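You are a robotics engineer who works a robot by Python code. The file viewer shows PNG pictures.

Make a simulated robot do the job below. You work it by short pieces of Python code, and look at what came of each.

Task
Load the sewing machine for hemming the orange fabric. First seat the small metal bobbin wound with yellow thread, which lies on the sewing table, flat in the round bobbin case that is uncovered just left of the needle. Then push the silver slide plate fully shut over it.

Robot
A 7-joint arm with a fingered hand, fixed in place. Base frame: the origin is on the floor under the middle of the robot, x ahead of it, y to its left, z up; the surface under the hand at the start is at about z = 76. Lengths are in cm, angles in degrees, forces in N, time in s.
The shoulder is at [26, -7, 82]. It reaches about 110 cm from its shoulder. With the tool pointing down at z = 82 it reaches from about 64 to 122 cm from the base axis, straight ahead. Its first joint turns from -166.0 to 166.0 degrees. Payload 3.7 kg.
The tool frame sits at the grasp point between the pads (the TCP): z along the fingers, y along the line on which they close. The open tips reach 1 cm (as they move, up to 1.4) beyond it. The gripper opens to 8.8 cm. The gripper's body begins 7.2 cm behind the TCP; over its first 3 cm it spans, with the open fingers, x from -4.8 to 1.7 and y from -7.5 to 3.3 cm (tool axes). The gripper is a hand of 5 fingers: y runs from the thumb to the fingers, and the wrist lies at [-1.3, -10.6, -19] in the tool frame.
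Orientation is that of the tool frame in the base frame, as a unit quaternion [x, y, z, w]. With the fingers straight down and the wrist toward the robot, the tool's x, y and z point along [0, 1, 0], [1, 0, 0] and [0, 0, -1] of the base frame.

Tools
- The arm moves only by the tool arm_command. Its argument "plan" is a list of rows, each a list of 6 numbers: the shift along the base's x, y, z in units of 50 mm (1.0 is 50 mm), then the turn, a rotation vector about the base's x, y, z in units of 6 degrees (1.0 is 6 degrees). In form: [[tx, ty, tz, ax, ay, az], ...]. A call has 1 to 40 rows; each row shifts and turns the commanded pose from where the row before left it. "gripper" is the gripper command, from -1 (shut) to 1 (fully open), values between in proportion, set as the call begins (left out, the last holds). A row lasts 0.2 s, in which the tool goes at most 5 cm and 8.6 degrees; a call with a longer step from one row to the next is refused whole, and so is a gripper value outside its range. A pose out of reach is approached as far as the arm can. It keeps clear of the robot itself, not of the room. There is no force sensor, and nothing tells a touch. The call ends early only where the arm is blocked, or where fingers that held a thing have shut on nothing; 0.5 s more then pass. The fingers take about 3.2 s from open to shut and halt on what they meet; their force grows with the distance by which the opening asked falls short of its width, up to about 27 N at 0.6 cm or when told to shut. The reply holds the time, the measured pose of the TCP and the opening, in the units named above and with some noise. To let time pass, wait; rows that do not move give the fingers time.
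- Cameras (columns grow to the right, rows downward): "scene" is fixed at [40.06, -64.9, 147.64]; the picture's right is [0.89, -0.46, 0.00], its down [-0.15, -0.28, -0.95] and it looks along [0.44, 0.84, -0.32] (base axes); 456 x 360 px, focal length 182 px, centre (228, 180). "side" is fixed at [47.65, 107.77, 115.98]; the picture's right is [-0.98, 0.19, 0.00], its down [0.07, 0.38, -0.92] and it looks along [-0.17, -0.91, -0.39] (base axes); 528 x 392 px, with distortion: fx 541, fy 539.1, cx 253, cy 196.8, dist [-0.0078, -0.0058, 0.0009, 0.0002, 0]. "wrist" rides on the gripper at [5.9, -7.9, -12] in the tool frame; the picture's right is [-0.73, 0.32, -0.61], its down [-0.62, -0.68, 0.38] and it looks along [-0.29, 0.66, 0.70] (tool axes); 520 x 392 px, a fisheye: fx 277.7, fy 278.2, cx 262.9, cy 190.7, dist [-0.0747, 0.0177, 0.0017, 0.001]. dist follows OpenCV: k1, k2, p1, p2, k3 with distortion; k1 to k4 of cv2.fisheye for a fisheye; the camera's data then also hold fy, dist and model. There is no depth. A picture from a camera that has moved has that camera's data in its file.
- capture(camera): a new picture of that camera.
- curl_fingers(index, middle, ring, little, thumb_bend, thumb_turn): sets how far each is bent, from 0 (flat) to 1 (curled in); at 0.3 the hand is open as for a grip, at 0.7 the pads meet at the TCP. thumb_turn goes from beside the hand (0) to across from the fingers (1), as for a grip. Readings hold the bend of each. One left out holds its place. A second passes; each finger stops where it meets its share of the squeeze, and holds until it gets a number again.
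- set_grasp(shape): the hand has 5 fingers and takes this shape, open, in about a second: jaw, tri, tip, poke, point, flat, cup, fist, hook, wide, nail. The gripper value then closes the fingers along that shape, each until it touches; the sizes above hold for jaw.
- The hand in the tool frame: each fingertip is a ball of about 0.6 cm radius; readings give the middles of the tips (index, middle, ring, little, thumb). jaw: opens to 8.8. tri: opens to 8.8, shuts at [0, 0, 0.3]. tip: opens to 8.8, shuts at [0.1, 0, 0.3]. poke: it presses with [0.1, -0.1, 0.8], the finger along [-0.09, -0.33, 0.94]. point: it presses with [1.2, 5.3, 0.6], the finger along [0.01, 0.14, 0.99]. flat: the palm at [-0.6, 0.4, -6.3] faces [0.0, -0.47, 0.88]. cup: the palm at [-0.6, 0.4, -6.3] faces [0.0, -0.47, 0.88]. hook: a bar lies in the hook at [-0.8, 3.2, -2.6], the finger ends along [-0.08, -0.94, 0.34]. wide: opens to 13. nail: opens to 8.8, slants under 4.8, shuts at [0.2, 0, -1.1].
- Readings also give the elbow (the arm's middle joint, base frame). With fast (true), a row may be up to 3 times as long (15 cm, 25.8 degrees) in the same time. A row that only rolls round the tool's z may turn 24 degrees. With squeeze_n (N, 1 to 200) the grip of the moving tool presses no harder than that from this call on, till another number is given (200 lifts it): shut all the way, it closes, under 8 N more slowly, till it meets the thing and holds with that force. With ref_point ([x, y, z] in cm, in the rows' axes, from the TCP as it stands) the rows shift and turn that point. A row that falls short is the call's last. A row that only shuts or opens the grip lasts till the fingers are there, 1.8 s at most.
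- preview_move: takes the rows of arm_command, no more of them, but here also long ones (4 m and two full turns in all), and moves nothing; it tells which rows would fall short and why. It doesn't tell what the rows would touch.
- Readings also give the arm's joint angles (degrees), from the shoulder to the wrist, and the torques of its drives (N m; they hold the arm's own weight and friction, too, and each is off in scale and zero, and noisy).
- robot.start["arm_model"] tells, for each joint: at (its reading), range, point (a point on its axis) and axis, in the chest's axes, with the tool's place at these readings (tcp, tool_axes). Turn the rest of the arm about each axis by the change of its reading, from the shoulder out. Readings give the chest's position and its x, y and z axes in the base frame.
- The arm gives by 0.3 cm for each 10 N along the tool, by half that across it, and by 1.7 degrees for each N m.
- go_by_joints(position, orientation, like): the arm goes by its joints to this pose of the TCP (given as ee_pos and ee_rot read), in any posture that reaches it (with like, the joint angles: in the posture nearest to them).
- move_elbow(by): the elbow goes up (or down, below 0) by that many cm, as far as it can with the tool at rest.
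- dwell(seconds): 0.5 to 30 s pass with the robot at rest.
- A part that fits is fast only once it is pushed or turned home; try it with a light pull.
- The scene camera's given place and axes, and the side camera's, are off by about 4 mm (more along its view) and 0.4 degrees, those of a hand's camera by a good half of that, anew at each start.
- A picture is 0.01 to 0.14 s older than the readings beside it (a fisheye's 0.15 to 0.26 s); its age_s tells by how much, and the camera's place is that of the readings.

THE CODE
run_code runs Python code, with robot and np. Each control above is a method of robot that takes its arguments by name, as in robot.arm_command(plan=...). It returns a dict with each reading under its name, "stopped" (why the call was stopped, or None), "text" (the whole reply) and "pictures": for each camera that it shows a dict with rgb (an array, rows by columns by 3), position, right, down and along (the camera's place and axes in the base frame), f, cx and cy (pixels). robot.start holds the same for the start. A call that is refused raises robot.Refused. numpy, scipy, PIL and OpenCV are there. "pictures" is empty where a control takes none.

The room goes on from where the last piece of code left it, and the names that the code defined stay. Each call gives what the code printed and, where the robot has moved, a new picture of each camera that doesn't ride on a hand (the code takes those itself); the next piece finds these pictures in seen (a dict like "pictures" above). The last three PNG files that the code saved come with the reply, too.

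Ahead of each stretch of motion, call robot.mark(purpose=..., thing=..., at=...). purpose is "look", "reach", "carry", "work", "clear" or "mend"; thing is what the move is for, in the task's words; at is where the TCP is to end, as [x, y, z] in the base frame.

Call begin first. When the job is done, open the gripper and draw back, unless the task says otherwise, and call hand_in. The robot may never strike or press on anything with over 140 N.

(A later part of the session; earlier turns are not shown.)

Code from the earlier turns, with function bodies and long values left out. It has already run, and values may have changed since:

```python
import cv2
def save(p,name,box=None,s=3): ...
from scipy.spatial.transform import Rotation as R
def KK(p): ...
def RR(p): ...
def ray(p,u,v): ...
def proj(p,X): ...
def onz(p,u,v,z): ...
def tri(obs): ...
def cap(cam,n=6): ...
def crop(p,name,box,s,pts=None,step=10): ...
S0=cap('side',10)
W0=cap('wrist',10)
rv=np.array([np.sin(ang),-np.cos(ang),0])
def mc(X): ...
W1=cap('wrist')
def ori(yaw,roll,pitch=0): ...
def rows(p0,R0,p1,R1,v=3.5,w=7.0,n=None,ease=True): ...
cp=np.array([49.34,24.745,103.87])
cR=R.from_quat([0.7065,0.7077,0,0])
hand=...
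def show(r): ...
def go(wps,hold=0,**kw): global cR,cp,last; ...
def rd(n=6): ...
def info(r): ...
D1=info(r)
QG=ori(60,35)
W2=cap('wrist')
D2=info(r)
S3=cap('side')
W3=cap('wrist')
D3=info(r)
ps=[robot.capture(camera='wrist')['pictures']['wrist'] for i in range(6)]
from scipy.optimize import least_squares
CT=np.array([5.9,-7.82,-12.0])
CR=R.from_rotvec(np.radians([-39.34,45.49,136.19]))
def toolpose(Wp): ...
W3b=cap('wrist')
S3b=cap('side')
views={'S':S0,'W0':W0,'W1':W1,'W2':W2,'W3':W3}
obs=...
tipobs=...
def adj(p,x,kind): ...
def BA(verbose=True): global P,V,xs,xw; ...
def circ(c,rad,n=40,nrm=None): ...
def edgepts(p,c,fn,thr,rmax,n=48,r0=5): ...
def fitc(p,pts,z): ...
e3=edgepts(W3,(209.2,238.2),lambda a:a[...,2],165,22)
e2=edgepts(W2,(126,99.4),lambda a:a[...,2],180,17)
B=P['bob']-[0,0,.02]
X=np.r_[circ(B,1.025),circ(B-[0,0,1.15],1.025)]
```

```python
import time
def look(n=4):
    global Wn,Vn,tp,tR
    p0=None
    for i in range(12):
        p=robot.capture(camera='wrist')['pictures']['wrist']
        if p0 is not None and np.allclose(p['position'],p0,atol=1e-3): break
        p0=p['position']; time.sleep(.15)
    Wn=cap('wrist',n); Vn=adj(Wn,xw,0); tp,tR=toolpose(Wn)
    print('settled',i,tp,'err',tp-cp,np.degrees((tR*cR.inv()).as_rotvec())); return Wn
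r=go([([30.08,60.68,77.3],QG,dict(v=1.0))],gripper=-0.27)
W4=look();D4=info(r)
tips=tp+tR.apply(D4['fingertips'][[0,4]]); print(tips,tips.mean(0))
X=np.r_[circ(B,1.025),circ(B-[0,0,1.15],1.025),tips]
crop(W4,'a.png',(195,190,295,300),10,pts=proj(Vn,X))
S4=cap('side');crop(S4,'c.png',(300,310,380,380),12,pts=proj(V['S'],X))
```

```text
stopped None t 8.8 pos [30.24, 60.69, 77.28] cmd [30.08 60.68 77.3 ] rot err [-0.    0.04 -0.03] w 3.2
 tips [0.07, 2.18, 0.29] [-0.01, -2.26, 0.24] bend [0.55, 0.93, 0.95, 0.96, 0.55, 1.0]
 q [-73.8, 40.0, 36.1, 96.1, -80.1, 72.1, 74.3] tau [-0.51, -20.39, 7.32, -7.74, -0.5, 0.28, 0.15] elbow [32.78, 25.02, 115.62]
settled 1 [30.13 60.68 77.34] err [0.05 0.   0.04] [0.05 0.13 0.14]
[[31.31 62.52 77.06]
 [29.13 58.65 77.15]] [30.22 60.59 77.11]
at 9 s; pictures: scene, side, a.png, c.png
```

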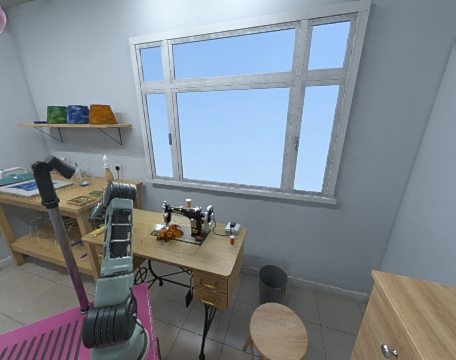

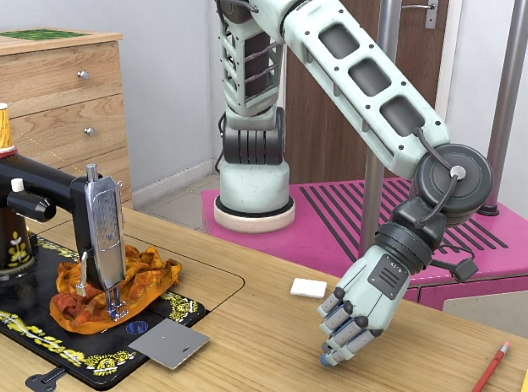

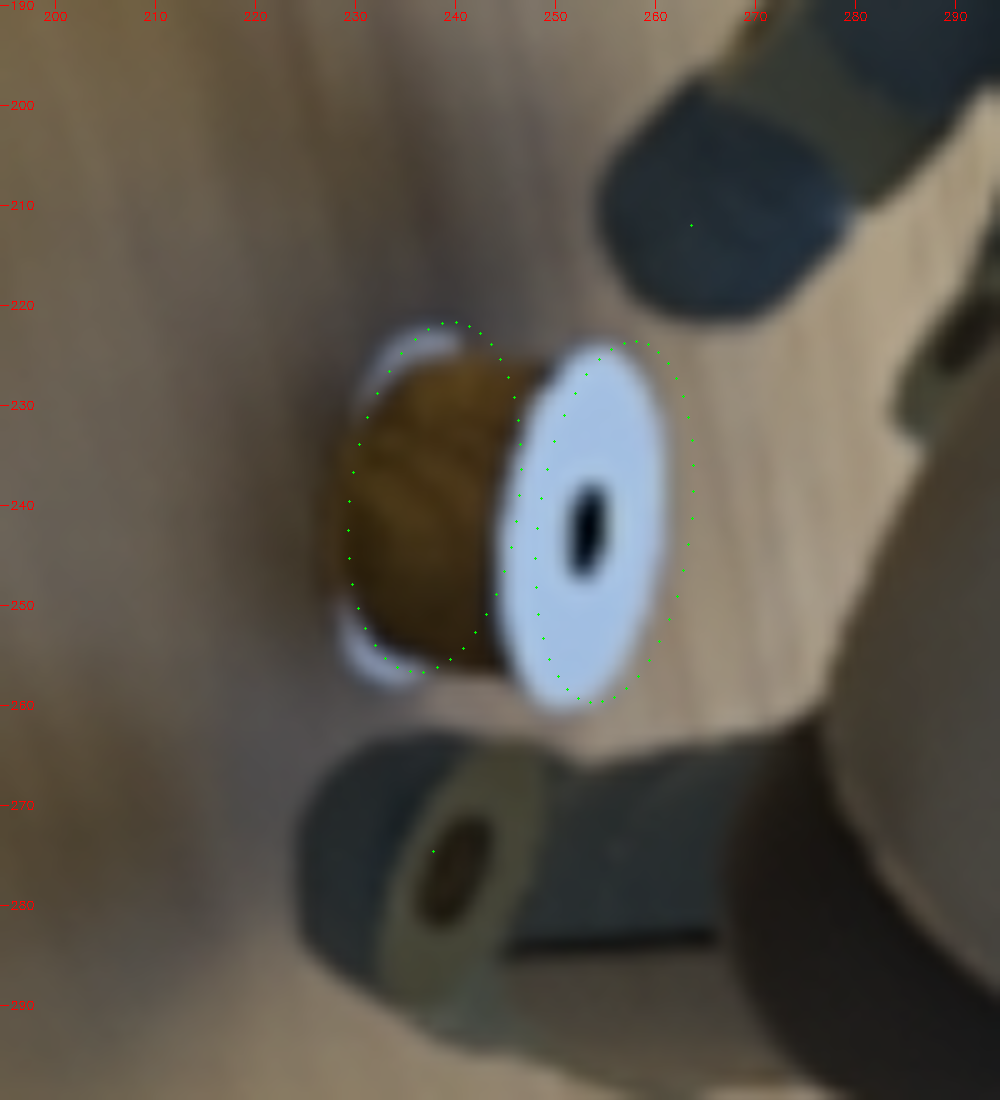

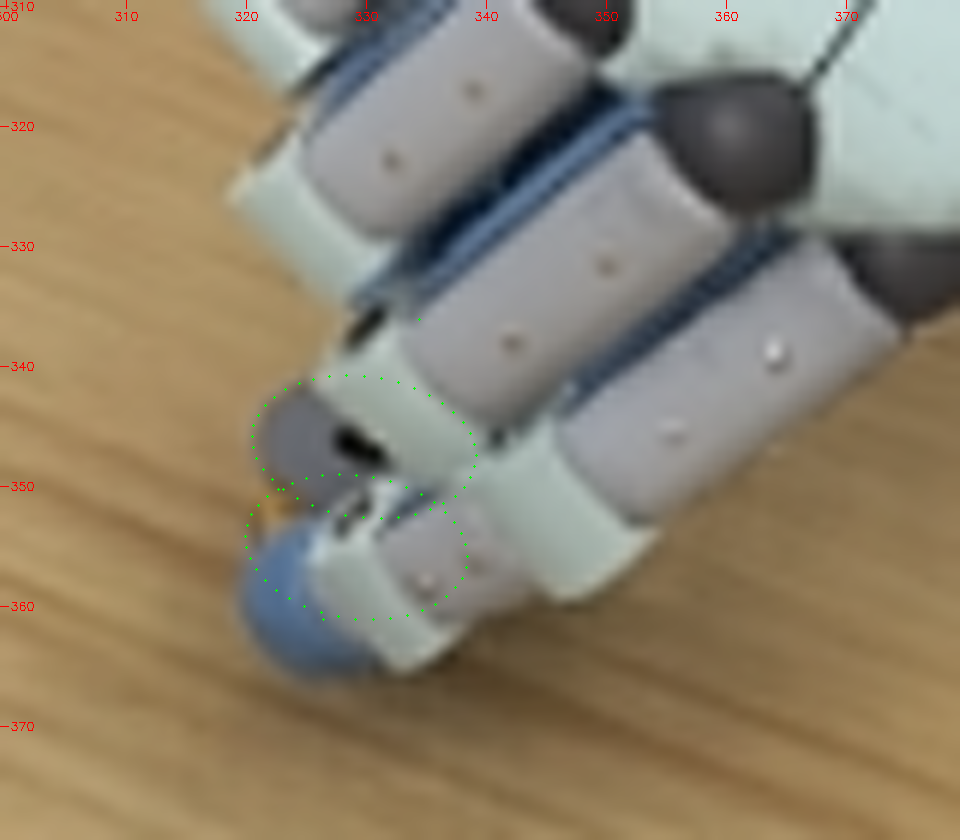

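```python
def reposed(Wp,pos,Q):
    q=dict(Wp); q['position']=pos+Q.apply(CT); q['right'],q['down'],q['along']=(Q*CR).as_matrix().T; return q
print(W2['age_s'],W3['age_s'],W4['age_s'])
obs['bob'].append(('W4',253.3,242.5,.4))
tipobs.append(('S','W4',D4['fingertips'][0],325.7,359.7,.8))
views['W4']=W4
BA(False);print(P['bob'],P['hole'],P['pFL'])
for k,Wp,D in (('W2',W2,D2),('W3',W3,D3),('W4',W4,D4)): views[k]=reposed(Wp,D['ee_pos'],D['R'])
BA()
e4=edgepts(W4,(253.3,242.5),lambda a:a[...,2],170,24,r0=5.5)
for z in (77.1,77.2): print(z,fitc(V['W3'],e3,z),fitc(V['W2'],e2,z),fitc(V['W4'],e4,z))
print(D4['tips'][[0,4]],D4['tips'][[0,4]].mean(0))
```

```text
0.16 0.183 0.175
cost 16.140053181681555 side [-0.24 -0.25  0.69 -0.08 -0.18 -0.42] wrist [ 0.    0.16  0.03 -0.08 -0.12 -0.03]
[30.3 60.6 77.3] [51.48 52.28 76.58] [43.22 56.11 76.85]
cost 14.147018858836168 side [-0.25 -0.13  0.61 -0.04 -0.18 -0.35] wrist [-0.    0.16  0.07 -0.09 -0.12 -0.09]
bob [30.32 60.63 77.18] [0.06 0.06 0.05] [('S', [-0.1, 0.0]), ('W2', [-0.4, 0.0]), ('W3', [0.1, 0.2]), ('W4', [0.1, -0.3])]
hole [51.52 52.29 76.5 ] [0.08 0.09 0.08] [('S', [0.2, 0.1]), ('W0', [0.3, -0.1]), ('W2', [0.2, 0.0])]
pFR [48.01 51.27 76.76] [0.08 0.08 0.06] [('S', [0.1, -0.1]), ('W0', [-0.1, -0.4]), ('W2', [-0.1, 0.2]), ('W3', [-0.4, -0.4])]
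pBR [52.5  55.89 76.76] [0.08 0.09 0.07] [('S', [-0.1, -0.0]), ('W0', [-0.2, -0.0]), ('W2', [-0.1, 0.1])]
pBL [47.73 60.61 76.77] [0.08 0.1  0.07] [('S', [0.1, 0.4]), ('W2', [0.1, 0.8])]
pFL [43.25 56.14 76.76] [0.08 0.09 0.07] [('S', [-0.1, -0.2]), ('W2', [-0.0, -0.4])]
slot [46.09 57.65 76.79] [0.08 0.09 0.08] [('S', [0.1, 0.1]), ('W2', [0.1, 0.1])]
pin [54.75 50.89 96.77] [0.08 0.14 0.09] [('S', [-0.4, -0.2]), ('W0', [-0.2, 0.2])]
lamp [63.7  45.56 93.69] [0.11 0.13 0.11] [('S', [-0.0, -0.0]), ('W0', [-0.0, 0.0])]
ch1 [30.25 44.95 76.68] [0.12 0.15 0.18] [('S', [0.0, 0.0]), ('W2', [0.0, 0.0])]
ch2 [31.72 48.02 76.41] [0.12 0.13 0.17] [('S', [-0.3, -0.3]), ('W2', [-0.4, -0.3])]
bedc [42.5  49.65 75.97] [0.13 0.14 0.12] [('S', [-0.0, -0.1]), ('W3', [-0.1, -0.1])]
S W1 [0.4  0.37]
S W1 [-0.43  0.23]
S W2 [ 0.35 -0.92]
S W3 [-0.16 -0.27]
W3 W3 [-0.72  2.12]
W3 W3 [ 2.75 -1.19]
W1 W1 [-0.36  1.78]
W1 W1 [-0.31 -1.09]
S W4 [-0.17  0.61]
77.1 (array([30.46, 60.64,  1.03]), np.float64(0.010191419774001176)) (array([30.44, 60.72,  1.04]), np.float64(0.008192659807422342)) (array([30.52, 60.61,  1.02]), np.float64(0.008851955093190256))
77.2 (array([30.31, 60.63,  1.02]), np.float64(0.010089057849523853)) (array([30.38, 60.66,  1.03]), np.float64(0.008151604625764364)) (array([30.3 , 60.6 ,  1.01]), np.float64(0.008719776256842893))
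[[31.43 62.52 77.  ]
 [29.23 58.66 77.09]] [30.33 60.59 77.05]
at 9 s; pictures: none, as the robot has not moved
```

```python
r=go([(cp+[0.01,0.03,-0.18],QG)],hold=7,gripper=-1,squeeze_n=6)
W5=look();D5=info(r);print(D5['tips'][[0,4]])
B=np.array([30.35,60.63,77.17])
X=np.r_[circ(B,1.025),circ(B-[0,0,1.15],1.025),D5['tips'][[0,4]]]
V5=adj(reposed(W5,D5['ee_pos'],D5['R']),xw,0)
crop(W5,'a.png',(195,190,295,300),10,pts=proj(V5,X))
```

```text
stopped None t 10.5 pos [29.97, 60.65, 77.33] cmd [30.09 60.71 77.12] rot err [-0.    0.04 -0.03] w 1.52
 tips [0.1, 1.36, 0.31] [0.04, -1.6, 0.29] bend [0.63, 0.98, 0.99, 1.0, 0.62, 1.0]
 q [-73.9, 40.1, 36.1, 96.1, -80.1, 72.1, 74.4] tau [-0.8, -19.97, 7.1, -8.09, -0.42, 0.25, 0.12] elbow [32.44, 24.92, 115.57]
settled 1 [30.12 60.72 77.28] err [0.03 0.01 0.16] [ 0.1   0.09 -0.03]
[[30.73 61.78 77.02]
 [29.28 59.2  77.07]]
at 11 s; pictures: scene, side, a.png
```

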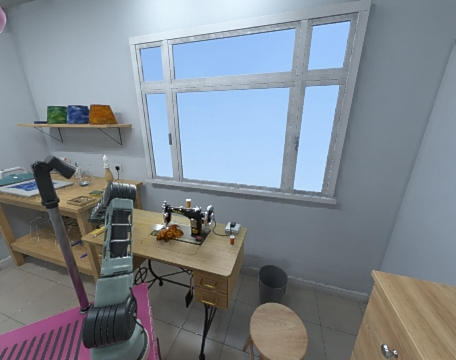

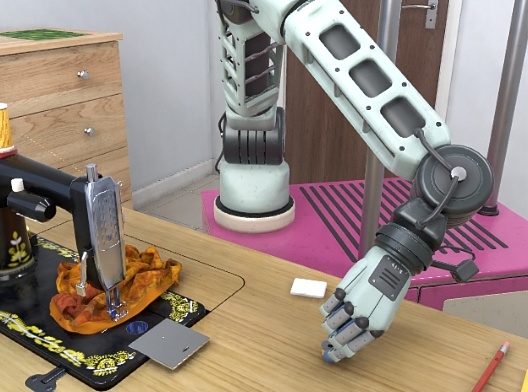

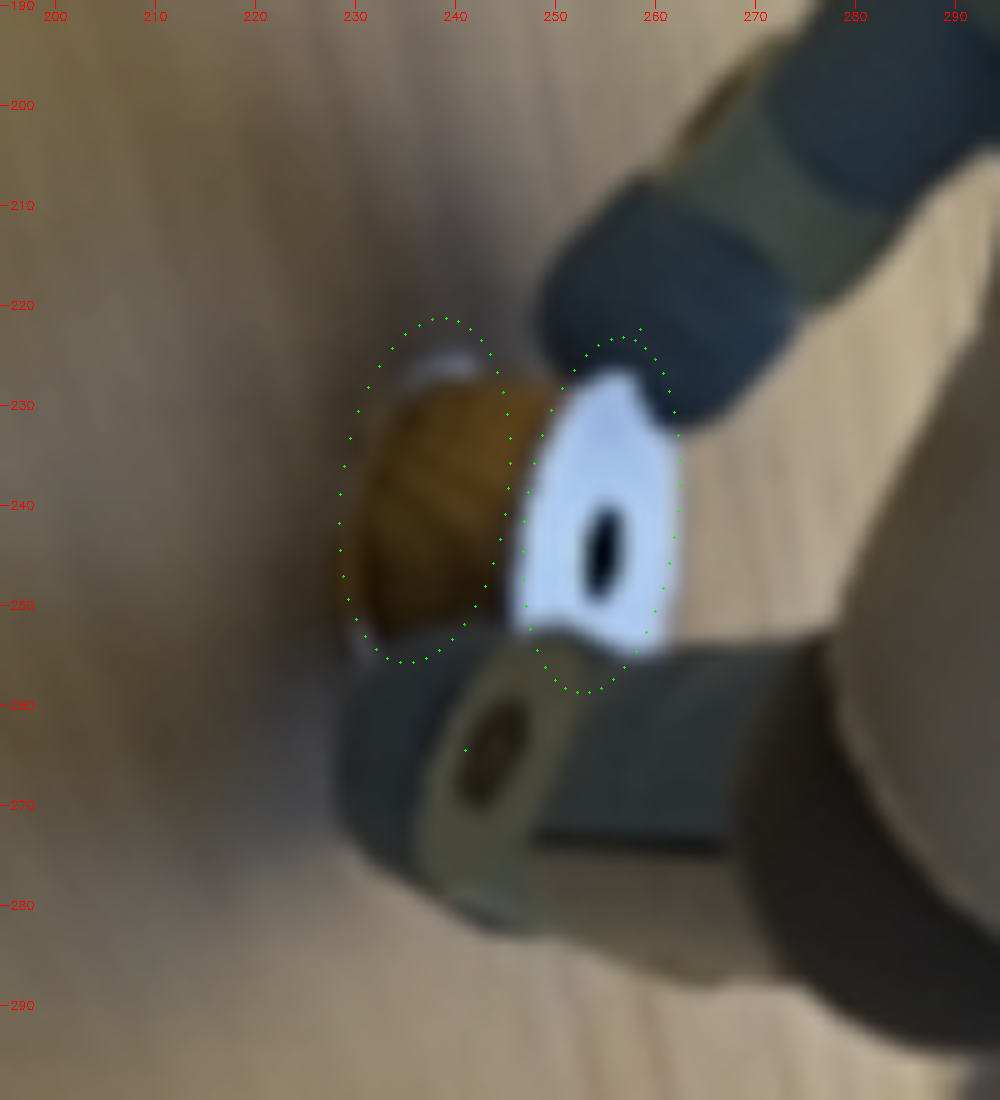

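```python
am=robot.start['arm_model']
def fk(q):
    p=np.array(am['tcp'],float); Q=R.from_matrix(np.array(am['tool_axes']).T)
    for i in range(6,-1,-1):
        a=np.array(am['axis'][i]);a=a/np.linalg.norm(a); T=R.from_rotvec(a*np.radians(q[i]-am['at'][i])); c=np.array(am['point'][i]); p=c+T.apply(p-c); Q=T*Q
    Cc=R.from_matrix(np.array([[1.0, 0.0002, -0.0006], [-0.0002, 1.0, -0.0001], [0.0006, 0.0001, 1.0]]).T)
    return Cc.apply(p)+[26.12,0.015,82.0],Cc*Q
cmds={'W2':[34.5,52,88],'W3':[29.9,60.9,80.3],'W4':[30.08,60.68,77.3]}
for D,c in ((D1,[49.34,24.745,103.87]),(D2,cmds['W2']),(D3,cmds['W3']),(D4,cmds['W4']),(D5,cp)):
    p,Q=fk(D['joint angles']); print(p,p-c,D['ee_pos']-c,np.degrees((Q*QG.inv()).as_rotvec()))
for k,Wp in (('W2',W2),('W3',W3),('W4',W4)): views[k]=reposed(Wp,np.array(cmds[k],float),QG)
BA()
# true shift between W4 and W5 from the table's grain
g4=cv2.cvtColor(W4['rgb'],cv2.COLOR_RGB2GRAY);g5=cv2.cvtColor(W5['rgb'],cv2.COLOR_RGB2GRAY)
pts=np.array([[u,v] for u in (60,100,140) for v in (80,140,200,260)],np.float32)
q,st,_=cv2.calcOpticalFlowPyrLK(g4,g5,pts,None,winSize=(41,41),maxLevel=1); print((q-pts).T)
Xt=np.array([onz(V['W4'],u,v,76.0) for u,v in pts]); print((proj(adj(reposed(W5,cp,QG),xw,0),Xt)-proj(adj(views['W4'],xw,0),Xt)).T)
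```

```text
[ 49.4   24.7  103.96] [ 0.06 -0.05  0.09] [ 0.   -0.03 -0.02] [ 31.59  18.35 -58.08]
[34.31 52.06 88.15] [-0.19  0.06  0.15] [-0.13  0.19  0.07] [0.17 0.03 0.06]
[30.1  60.82 80.65] [ 0.2  -0.08  0.35] [0.19 0.02 0.03] [ 0.11  0.05 -0.05]
[30.19 60.64 77.55] [ 0.11 -0.04  0.25] [ 0.16  0.01 -0.02] [ 0.1   0.06 -0.  ]
[30.07 60.64 77.44] [-0.02 -0.07  0.32] [-0.12 -0.06  0.21] [0.08 0.12 0.03]
cost 21.66737895650746 side [-0.21 -0.22  0.53 -0.1  -0.21 -0.34] wrist [-0.01  0.16 -0.06  0.09 -0.02 -0.07]
bob [30.28 60.59 77.13] [0.07 0.06 0.05] [('S', [-0.1, 0.2]), ('W2', [-0.4, -0.4]), ('W3', [0.3, 0.4]), ('W4', [-0.1, -0.1])]
hole [51.54 52.31 76.52] [0.08 0.09 0.08] [('S', [0.1, 0.0]), ('W0', [0.4, 0.0]), ('W2', [0.2, -0.3])]
pFR [48.03 51.27 76.77] [0.08 0.08 0.07] [('S', [0.0, -0.2]), ('W0', [0.1, -0.2]), ('W2', [-0.2, -0.1]), ('W3', [-0.4, -0.7])]
pBR [52.53 55.91 76.77] [0.09 0.09 0.07] [('S', [-0.1, -0.0]), ('W0', [-0.1, 0.2]), ('W2', [-0.1, -0.1])]
pBL [47.74 60.61 76.78] [0.08 0.1  0.07] [('S', [0.1, 0.3]), ('W2', [0.1, 0.7])]
pFL [43.26 56.13 76.76] [0.08 0.1  0.07] [('S', [-0.1, -0.3]), ('W2', [0.0, -0.6])]
slot [46.1  57.63 76.78] [0.09 0.09 0.08] [('S', [0.0, 0.0]), ('W2', [0.0, 0.0])]
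pin [54.74 50.96 96.83] [0.08 0.14 0.09] [('S', [-0.3, -0.1]), ('W0', [-0.2, 0.1])]
lamp [63.72 45.64 93.76] [0.11 0.13 0.11] [('S', [-0.2, -0.1]), ('W0', [-0.1, 0.1])]
ch1 [30.24 44.87 76.65] [0.12 0.15 0.18] [('S', [-0.1, -0.1]), ('W2', [-0.2, -0.1])]
ch2 [31.72 47.95 76.39] [0.12 0.14 0.17] [('S', [-0.5, -0.4]), ('W2', [-0.6, -0.5])]
bedc [42.5  49.59 75.95] [0.14 0.14 0.12] [('S', [-0.1, -0.3]), ('W3', [-0.2, -0.2])]
S W1 [0.51 0.53]
S W1 [-0.39  0.36]
S W2 [-0.43 -0.45]
S W3 [ 0.73 -0.71]
W3 W3 [-1.15  2.76]
W3 W3 [ 2.59 -1.18]
W1 W1 [-0.89  2.61]
W1 W1 [-0.28 -1.45]
S W4 [0.78 0.19]
[[ 11.16  10.9   12.53  24.85   3.36   7.77  12.44 128.38 -23.47   7.63  10.25  25.48]
 [ 37.89  19.02  18.96   7.69   3.75  13.28  23.96 198.36  -0.86  12.62  15.58   0.79]]
[[ 1.53  1.52  1.6   1.78  2.19  2.21  2.27  2.37  2.63  2.66  2.7   2.73]
 [-0.97  0.19  1.38  2.42 -0.79  0.21  1.23  2.11 -0.59  0.24  1.07  1.78]]
at 11 s; pictures: none, as the robot has not moved
```

```python
H=np.array([51.52,52.3,76.52])
off=cp-np.array([30.25,60.5,76.0])
tgt=H+off; print(tgt)
robot.mark(purpose='carry',thing='bobbin',at=[float(x) for x in tgt])
pre=tgt-2.5*rv+[0,0,2.8]
r=go([(cp+[0,0,1.6],QG,dict(n=2,ease=False)),(cp+[1.0,-0.3,2.9],QG,dict(n=1)),(pre,QG,dict(v=2.8))])
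W6=look();D6=info(r);cmds['W6']=cp.copy();print(fk(D6['joint angles'])[0]-cp)
S6=cap('side')
V6=adj(reposed(W6,cp,QG),xw,0)
crop(W6,'a.png',(165,190,295,310),9,pts=proj(V6,circ(H,1.2)))
save(W6,'b.png',None,2)
crop(S6,'c.png',(80,180,280,360),6,pts=proj(V['S'],cp+QG.apply(hand[:,:3])),step=20)
```

```text
[51.36 52.51 77.64]
stopped None t 13.3 pos [49.44, 54.09, 80.67] cmd [49.59 54.28 80.44] rot err [ 0.04  0.18 -0.01] w 1.51
 tips [0.1, 1.36, 0.31] [0.04, -1.6, 0.29] bend [0.63, 0.98, 0.99, 1.0, 0.62, 1.0]
 q [-55.1, 29.8, 33.1, 106.4, -83.4, 55.5, 66.9] tau [-1.4, -17.02, 5.49, -9.06, -0.49, 0.24, 0.14] elbow [39.31, 15.67, 120.56]
settled 1 [49.57 54.1  80.8 ] err [-0.02 -0.18  0.36] [0.13 0.02 0.09]
[-0.1  -0.18  0.39]
at 13 s; pictures: scene, side, a.png, b.png, c.png
```

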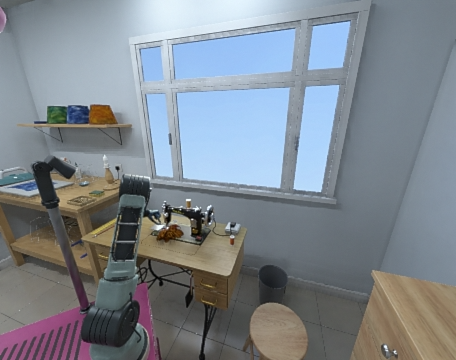

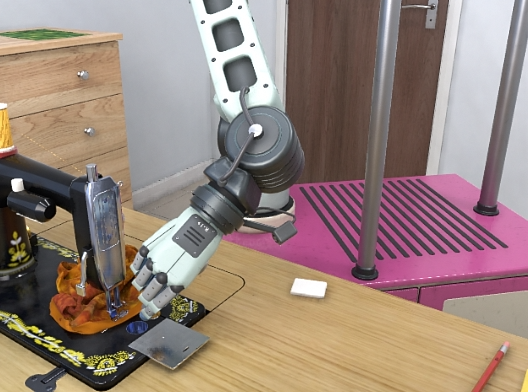

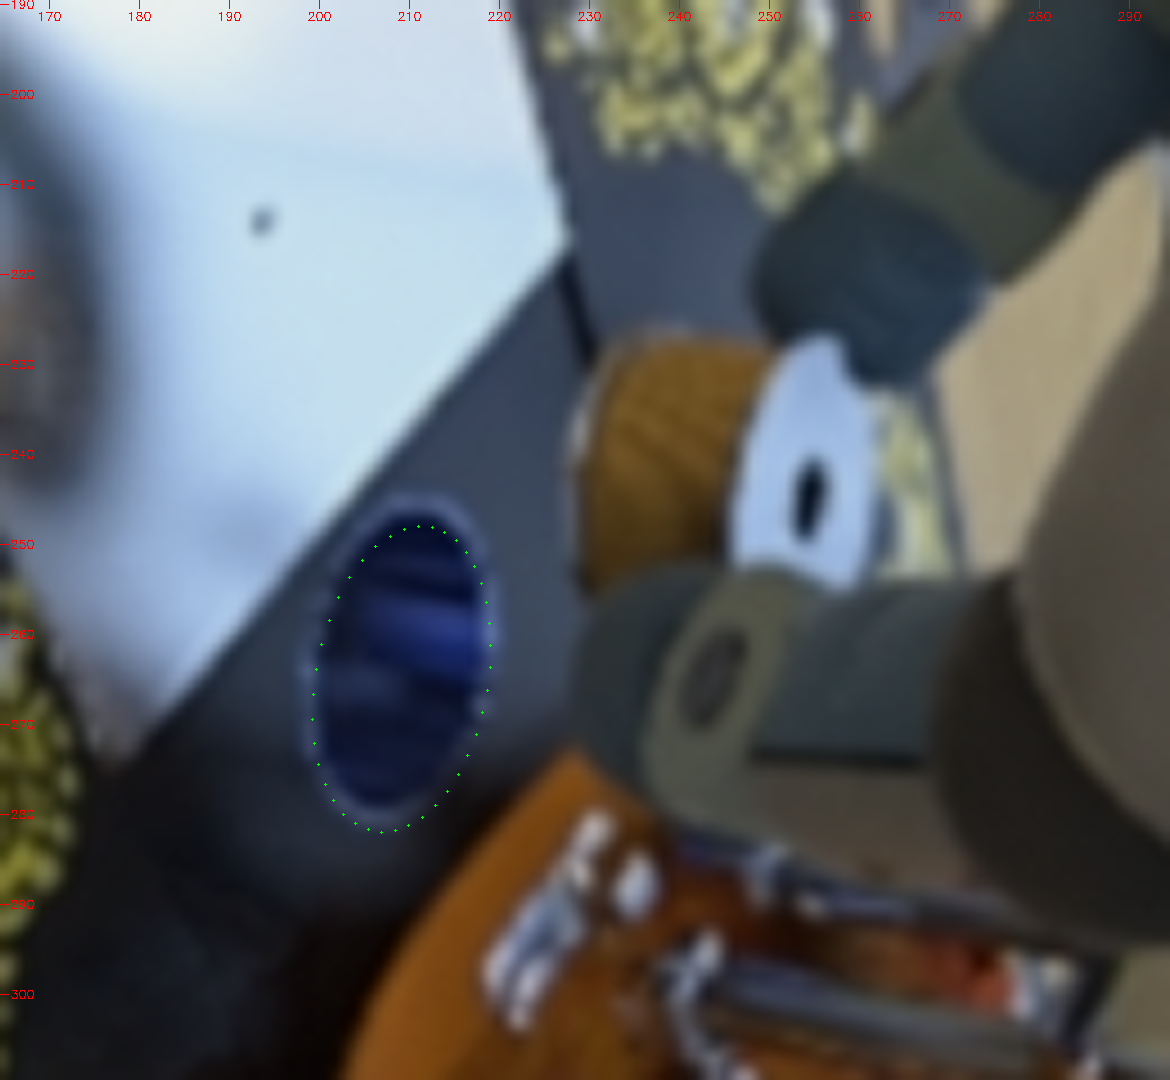

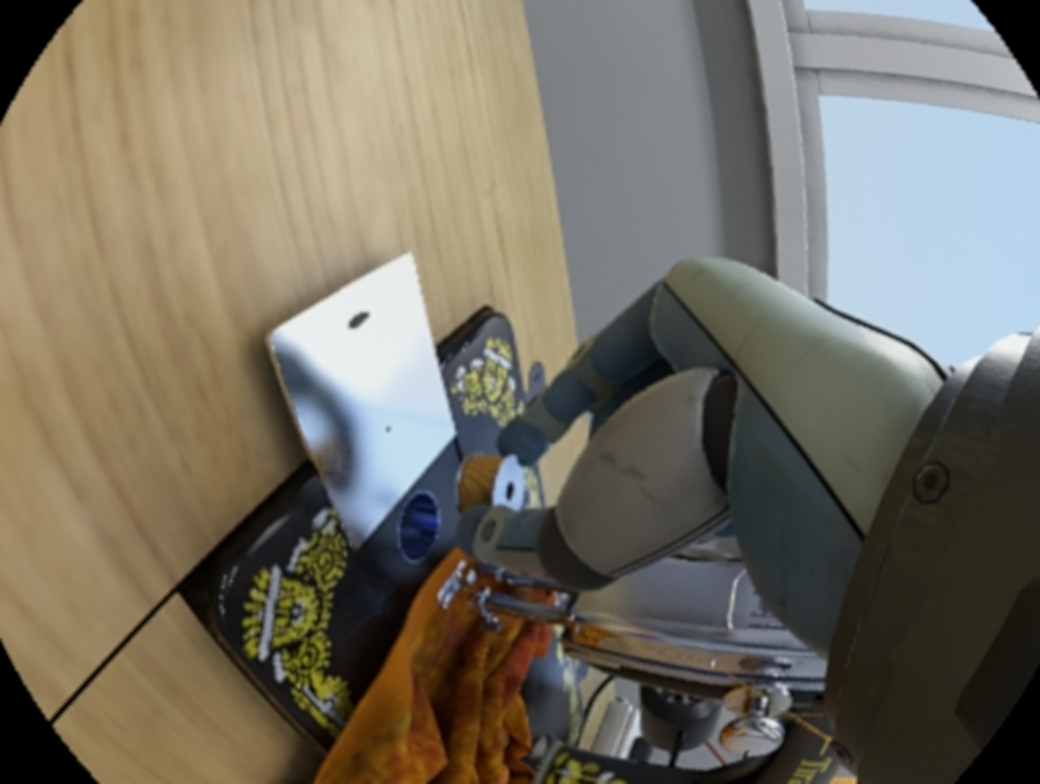

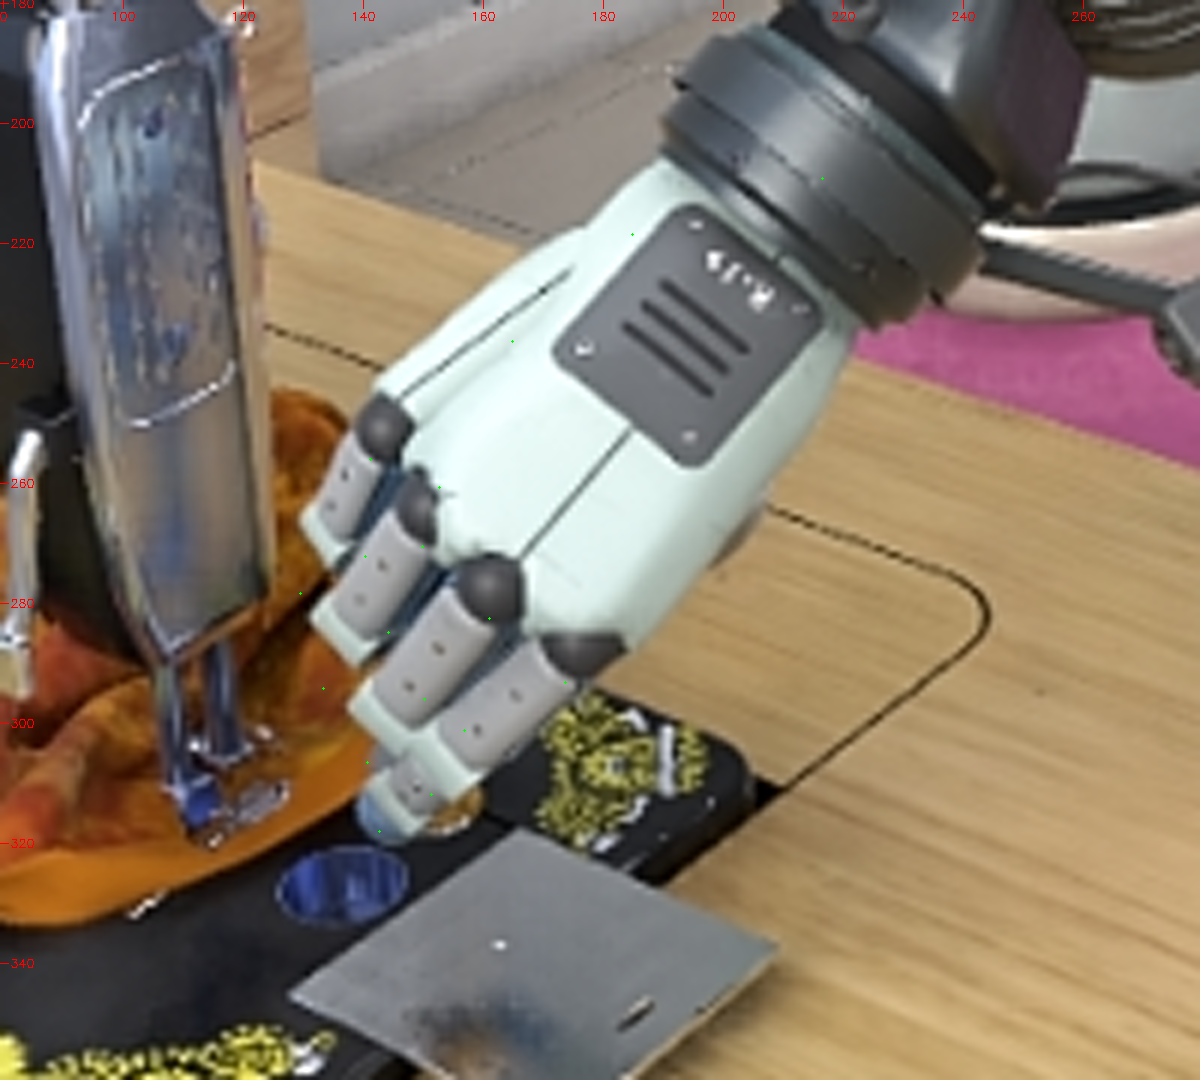

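```python
crop(W6,'a.png',(120,115,240,285),7)
crop(S6,'b.png',(122,295,168,338),22,step=5)
crop(W6,'c.png',(190,215,270,290),14,step=5)
```

```text
at 13 s; pictures: a.png, b.png, c.png
```

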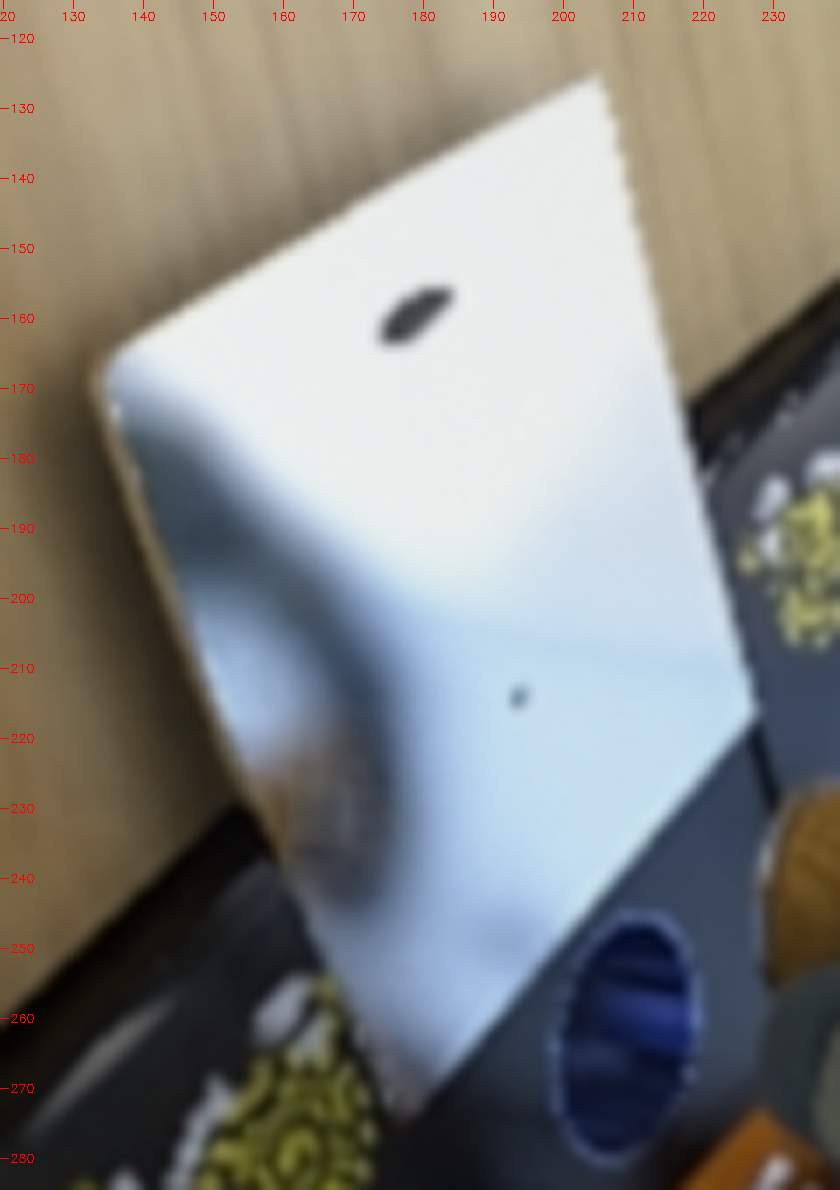

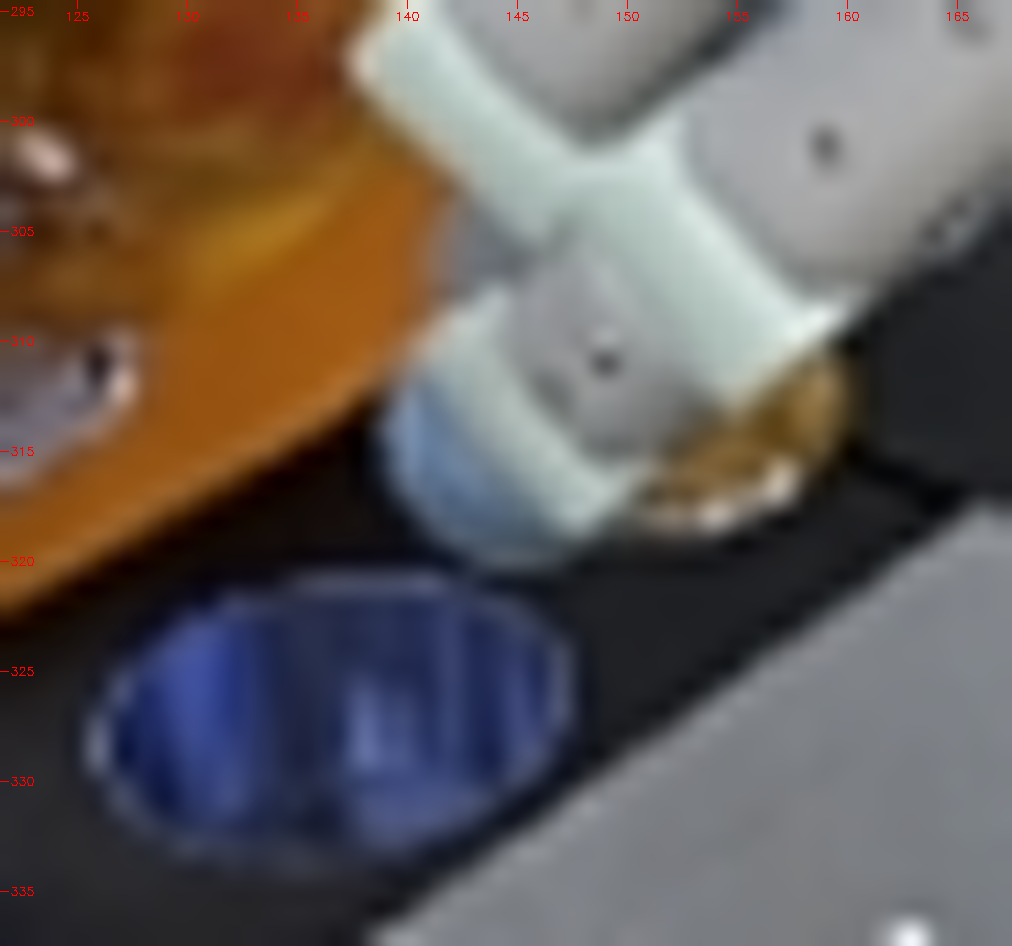

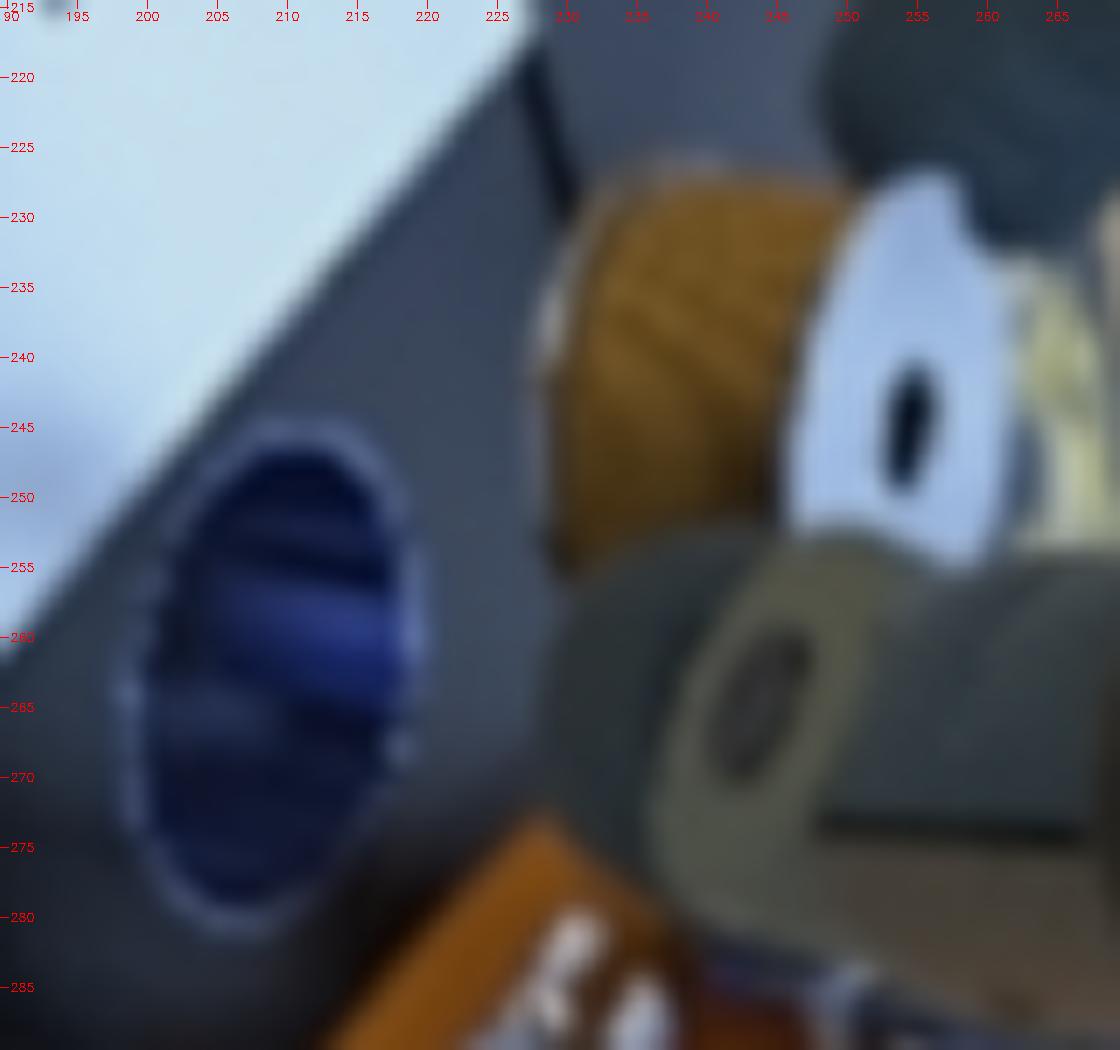

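```python
def bestpose(Wp,D,c):
    p=np.mean([c,D['ee_pos'],toolpose(Wp)[0]],0)
    return reposed(Wp,p,R.from_quat([QG.as_quat(),D['R'].as_quat(),toolpose(Wp)[1].as_quat()]).mean())
for k,Wp,D in (('W2',W2,D2),('W3',W3,D3),('W4',W4,D4),('W6',W6,D6)): views[k]=bestpose(Wp,D,np.array(cmds[k],float))
from scipy.ndimage import map_coordinates
def ridge(p,Vp,c,n=48):
    g=p['rgb'].astype(float)[...,:2].mean(2);out=[]
    for a in np.linspace(0,2*np.pi,n,endpoint=False):
        rr=np.arange(.95,1.5,.005);uv=proj(Vp,c+np.c_[rr*np.cos(a),rr*np.sin(a),0*rr]);v=map_coordinates(g,[uv[:,1],uv[:,0]],order=3);k=v.argmax()
        if 3<k<len(rr)-4: out.append(uv[k])
    return np.array(out)
V6=adj(views['W6'],xw,0)
h6=ridge(W6,V6,onz(V6,208.8,262.5,H[2]));f6=fitc(V6,h6,H[2]);print(f6,len(h6));uv6=proj(V6,np.r_[f6[0][:2],H[2]])[0]
hs=ridge(S0,V['S'],H);fs=fitc(V['S'],hs,H[2]);print(fs,len(hs));uvs=proj(V['S'],np.r_[fs[0][:2],H[2]])[0];print(uv6,uvs)
obs['hole'][0]=('S',*uvs,.2);obs['hole'].append(('W6',*uv6,.3))
obs['pFR'].append(('W6',177,275.5,1));obs['pBR'].append(('W6',228,216.7,.6));obs['pBL'].append(('W6',205.5,125,.6));obs['pFL'].append(('W6',134,166,1));obs['slot'].append(('W6',178.8,159.6,.5))
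obs['dot']=[('S',162.8,337,.3),('W6',193.6,214.1,.4)]
obs['bedc'].append(('W6',87.5,294,1.5))
BA()
# held bobbin: centre of top + tilt
topW=[(250,231),(248,235.5),(246.5,241),(245.6,247),(245.6,251),(252.5,227.8),(255.5,226.6),(261.8,244),(261.3,249),(260.6,252.5)]
botW=[(227.6,247),(227.7,241),(228.8,235),(231.5,229),(235,226),(238,225.2)]
topS=[(141,306),(142,303.7)];botS=[(160.3,312.8),(159.2,315.3),(157.2,317.3),(154,318.7),(151.5,318.9)]
def fitb(Vw,useS=True):
    def f(x):
        N=R.from_rotvec(np.radians([x[3],x[4],0]));t=circ(x[:3],1.025,720,N);b=circ(x[:3]-N.apply([0,0,1.15]),1.025,720,N);e=list((proj(Vw,x[:3]+N.apply([0,0,.015]))[0]-[254.5,245.1])*2)
        for Vv,X,pts in ((Vw,t,topW),(Vw,b,botW),(V['S'],t,topS),(V['S'],b,botS))[:4 if useS else 2]:
            uv=proj(Vv,X).astype(np.float32)
            e+=[cv2.pointPolygonTest(uv,(float(u),float(v)),True) for u,v in pts]
        return np.array(e)
    s=least_squares(f,np.r_[cp+[.16,-.2,.1],0.1,0.1],diff_step=None,jac=lambda x:np.array([(f(x+d)-f(x-d))/(2*d.sum()) for d in np.diag([.01,.01,.01,.3,.3])]).T); print(s.x,s.fun.round(1)); return s.x
xb=fitb(V['W6']);fitb(V['W6'],False)
print('cam',V['W6']['position']-adj(reposed(W6,cp,QG),xw,0)['position'],'bob-cam now',xb[:3]-V['W6']['position'],'before grasp',P['bob']-V['W4']['position'])
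```

```text
(array([51.69, 52.32,  1.28]), np.float64(0.01338795822539307)) 40
(array([51.55, 52.33,  1.21]), np.float64(0.023341191784578053)) 44
[209.46 262.91] [136.6  327.13]
cost 15.913191579883723 side [-0.2  -0.25  0.59 -0.11 -0.22 -0.31] wrist [-0.01  0.17  0.01  0.02 -0.07 -0.04]
bob [30.31 60.61 77.2 ] [0.06 0.05 0.05] [('S', [-0.1, 0.1]), ('W2', [-0.3, -0.2]), ('W3', [0.1, 0.3]), ('W4', [0.1, -0.2])]
hole [51.54 52.32 76.57] [0.06 0.06 0.06] [('S', [-0.0, -0.1]), ('W0', [0.3, -0.2]), ('W2', [0.4, -0.2]), ('W6', [-0.1, -0.0])]
pFR [48.02 51.29 76.8 ] [0.07 0.06 0.06] [('S', [0.1, 0.0]), ('W0', [-0.1, -0.3]), ('W2', [-0.0, -0.1]), ('W3', [-0.3, -0.5]), ('W6', [-0.0, 0.4])]
pBR [52.53 55.85 76.8 ] [0.08 0.07 0.06] [('S', [-0.2, -0.2]), ('W0', [0.0, 0.3]), ('W2', [-0.1, 0.4]), ('W6', [-0.1, -0.3])]
pBL [47.71 60.62 76.81] [0.07 0.07 0.06] [('S', [0.4, 0.5]), ('W2', [-0.1, 0.6]), ('W6', [0.3, 0.2])]
pFL [43.25 56.14 76.8 ] [0.06 0.06 0.06] [('S', [0.1, -0.2]), ('W2', [-0.0, -0.6]), ('W6', [0.2, 0.2])]
slot [46.12 57.63 76.84] [0.07 0.06 0.07] [('S', [-0.2, -0.1]), ('W2', [0.2, 0.3]), ('W6', [-0.1, -0.1])]
pin [54.73 50.9  96.84] [0.08 0.13 0.08] [('S', [-0.3, -0.2]), ('W0', [-0.2, 0.2])]
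lamp [63.7  45.59 93.77] [0.11 0.12 0.11] [('S', [-0.0, -0.0]), ('W0', [-0.0, 0.0])]
ch1 [30.25 44.91 76.69] [0.12 0.15 0.18] [('S', [-0.0, -0.0]), ('W2', [-0.0, -0.0])]
ch2 [31.73 47.99 76.43] [0.12 0.13 0.17] [('S', [-0.4, -0.3]), ('W2', [-0.5, -0.4])]
bedc [42.47 49.72 76.01] [0.1  0.09 0.12] [('S', [0.4, 0.2]), ('W3', [-0.0, -0.6]), ('W6', [0.1, 0.7])]
dot [48.53 55.1  76.82] [0.06 0.06 0.06] [('S', [0.0, 0.0]), ('W6', [0.0, 0.0])]
S W1 [0.39 0.6 ]
S W1 [-0.45  0.39]
S W2 [-0.05 -0.73]
S W3 [ 0.25 -0.58]
W3 W3 [-0.85  2.41]
W3 W3 [ 2.8  -1.18]
W1 W1 [-0.56  2.16]
W1 W1 [-0.14 -1.23]
S W4 [0.39 0.4 ]
[49.67 53.91 80.55 -1.25 -0.81] [ 0.  -0.4  0.   0.1  0.1 -0.1 -0.2 -0.1 -0.1  0.  -0.1 -0.3  0.4  0.2 -0.  -0.2  0.1 -0.  -0.2  0.1 -0.4 -0.3 -0.6 -0.6 -0.4]
[49.66 53.91 80.56 -1.18 -1.01] [ 0.1 -0.2 -0.   0.1  0.1 -0.1 -0.2 -0.2 -0.2  0.1 -0.  -0.2  0.4  0.2 -0.1 -0.3  0.  -0.1]
cam [-0.06 -0.13  0.2 ] bob-cam now [14.14  0.85 -6.52] before grasp [14.14  0.99 -6.59]
at 13 s; pictures: none, as the robot has not moved
```

```python
H=P['hole'].copy()
Nb=R.from_rotvec(np.radians([xb[3],xb[4],0])); M6=RR(V['W6'])
bt_c=M6.T@(xb[:3]-V['W6']['position']); bb_c=M6.T@(xb[:3]-Nb.apply([0,0,1.15])-V['W6']['position'])
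r=go([(cp+[1.82,-1.62,-0.7],QG,dict(n=2)),(cp+[1.82,-1.62,-1.45],QG,dict(n=2))])
W7=look();D7=info(r);cmds['W7']=cp.copy();print(fk(D7['joint angles'])[0]-cp)
S7=cap('side')
views['W7']=bestpose(W7,D7,cp);V7=adj(views['W7'],xw,0)
crop(W7,'a.png',(115,90,255,275),6,pts=proj(V7,np.r_[circ(H,1.25),[P[k] for k in ('pFR','pBR','pBL','pFL','slot','dot')]]))
crop(W7,'b.png',(190,205,270,280),14,step=5)
crop(S7,'c.png',(90,230,200,350),9)
print(proj(V7,[P[k] for k in ('hole','pFR','pBR','pBL','pFL','slot','dot')]))
```

```text
stopped None t 14.6 pos [51.48, 52.68, 79.17] cmd [51.41 52.66 78.99] rot err [0.   0.19 0.09] w 1.51
 tips [0.1, 1.36, 0.31] [0.04, -1.6, 0.29] bend [0.63, 0.98, 0.99, 1.0, 0.62, 1.0]
 q [-53.5, 29.7, 31.9, 109.0, -86.1, 53.1, 69.2] tau [-0.77, -16.76, 5.01, -8.29, -0.48, 0.23, 0.15] elbow [39.8, 15.26, 120.95]
settled 1 [51.49 52.65 79.12] err [ 0.08 -0.01  0.13] [0.08 0.05 0.18]
[ 0.01 -0.1   0.24]
[[216.68 240.85]
 [179.84 251.58]
 [237.73 189.48]
 [216.07  85.41]
 [135.75 113.84]
 [186.14 115.59]
 [200.7  180.41]]
at 15 s; pictures: scene, side, a.png, b.png, c.png
```

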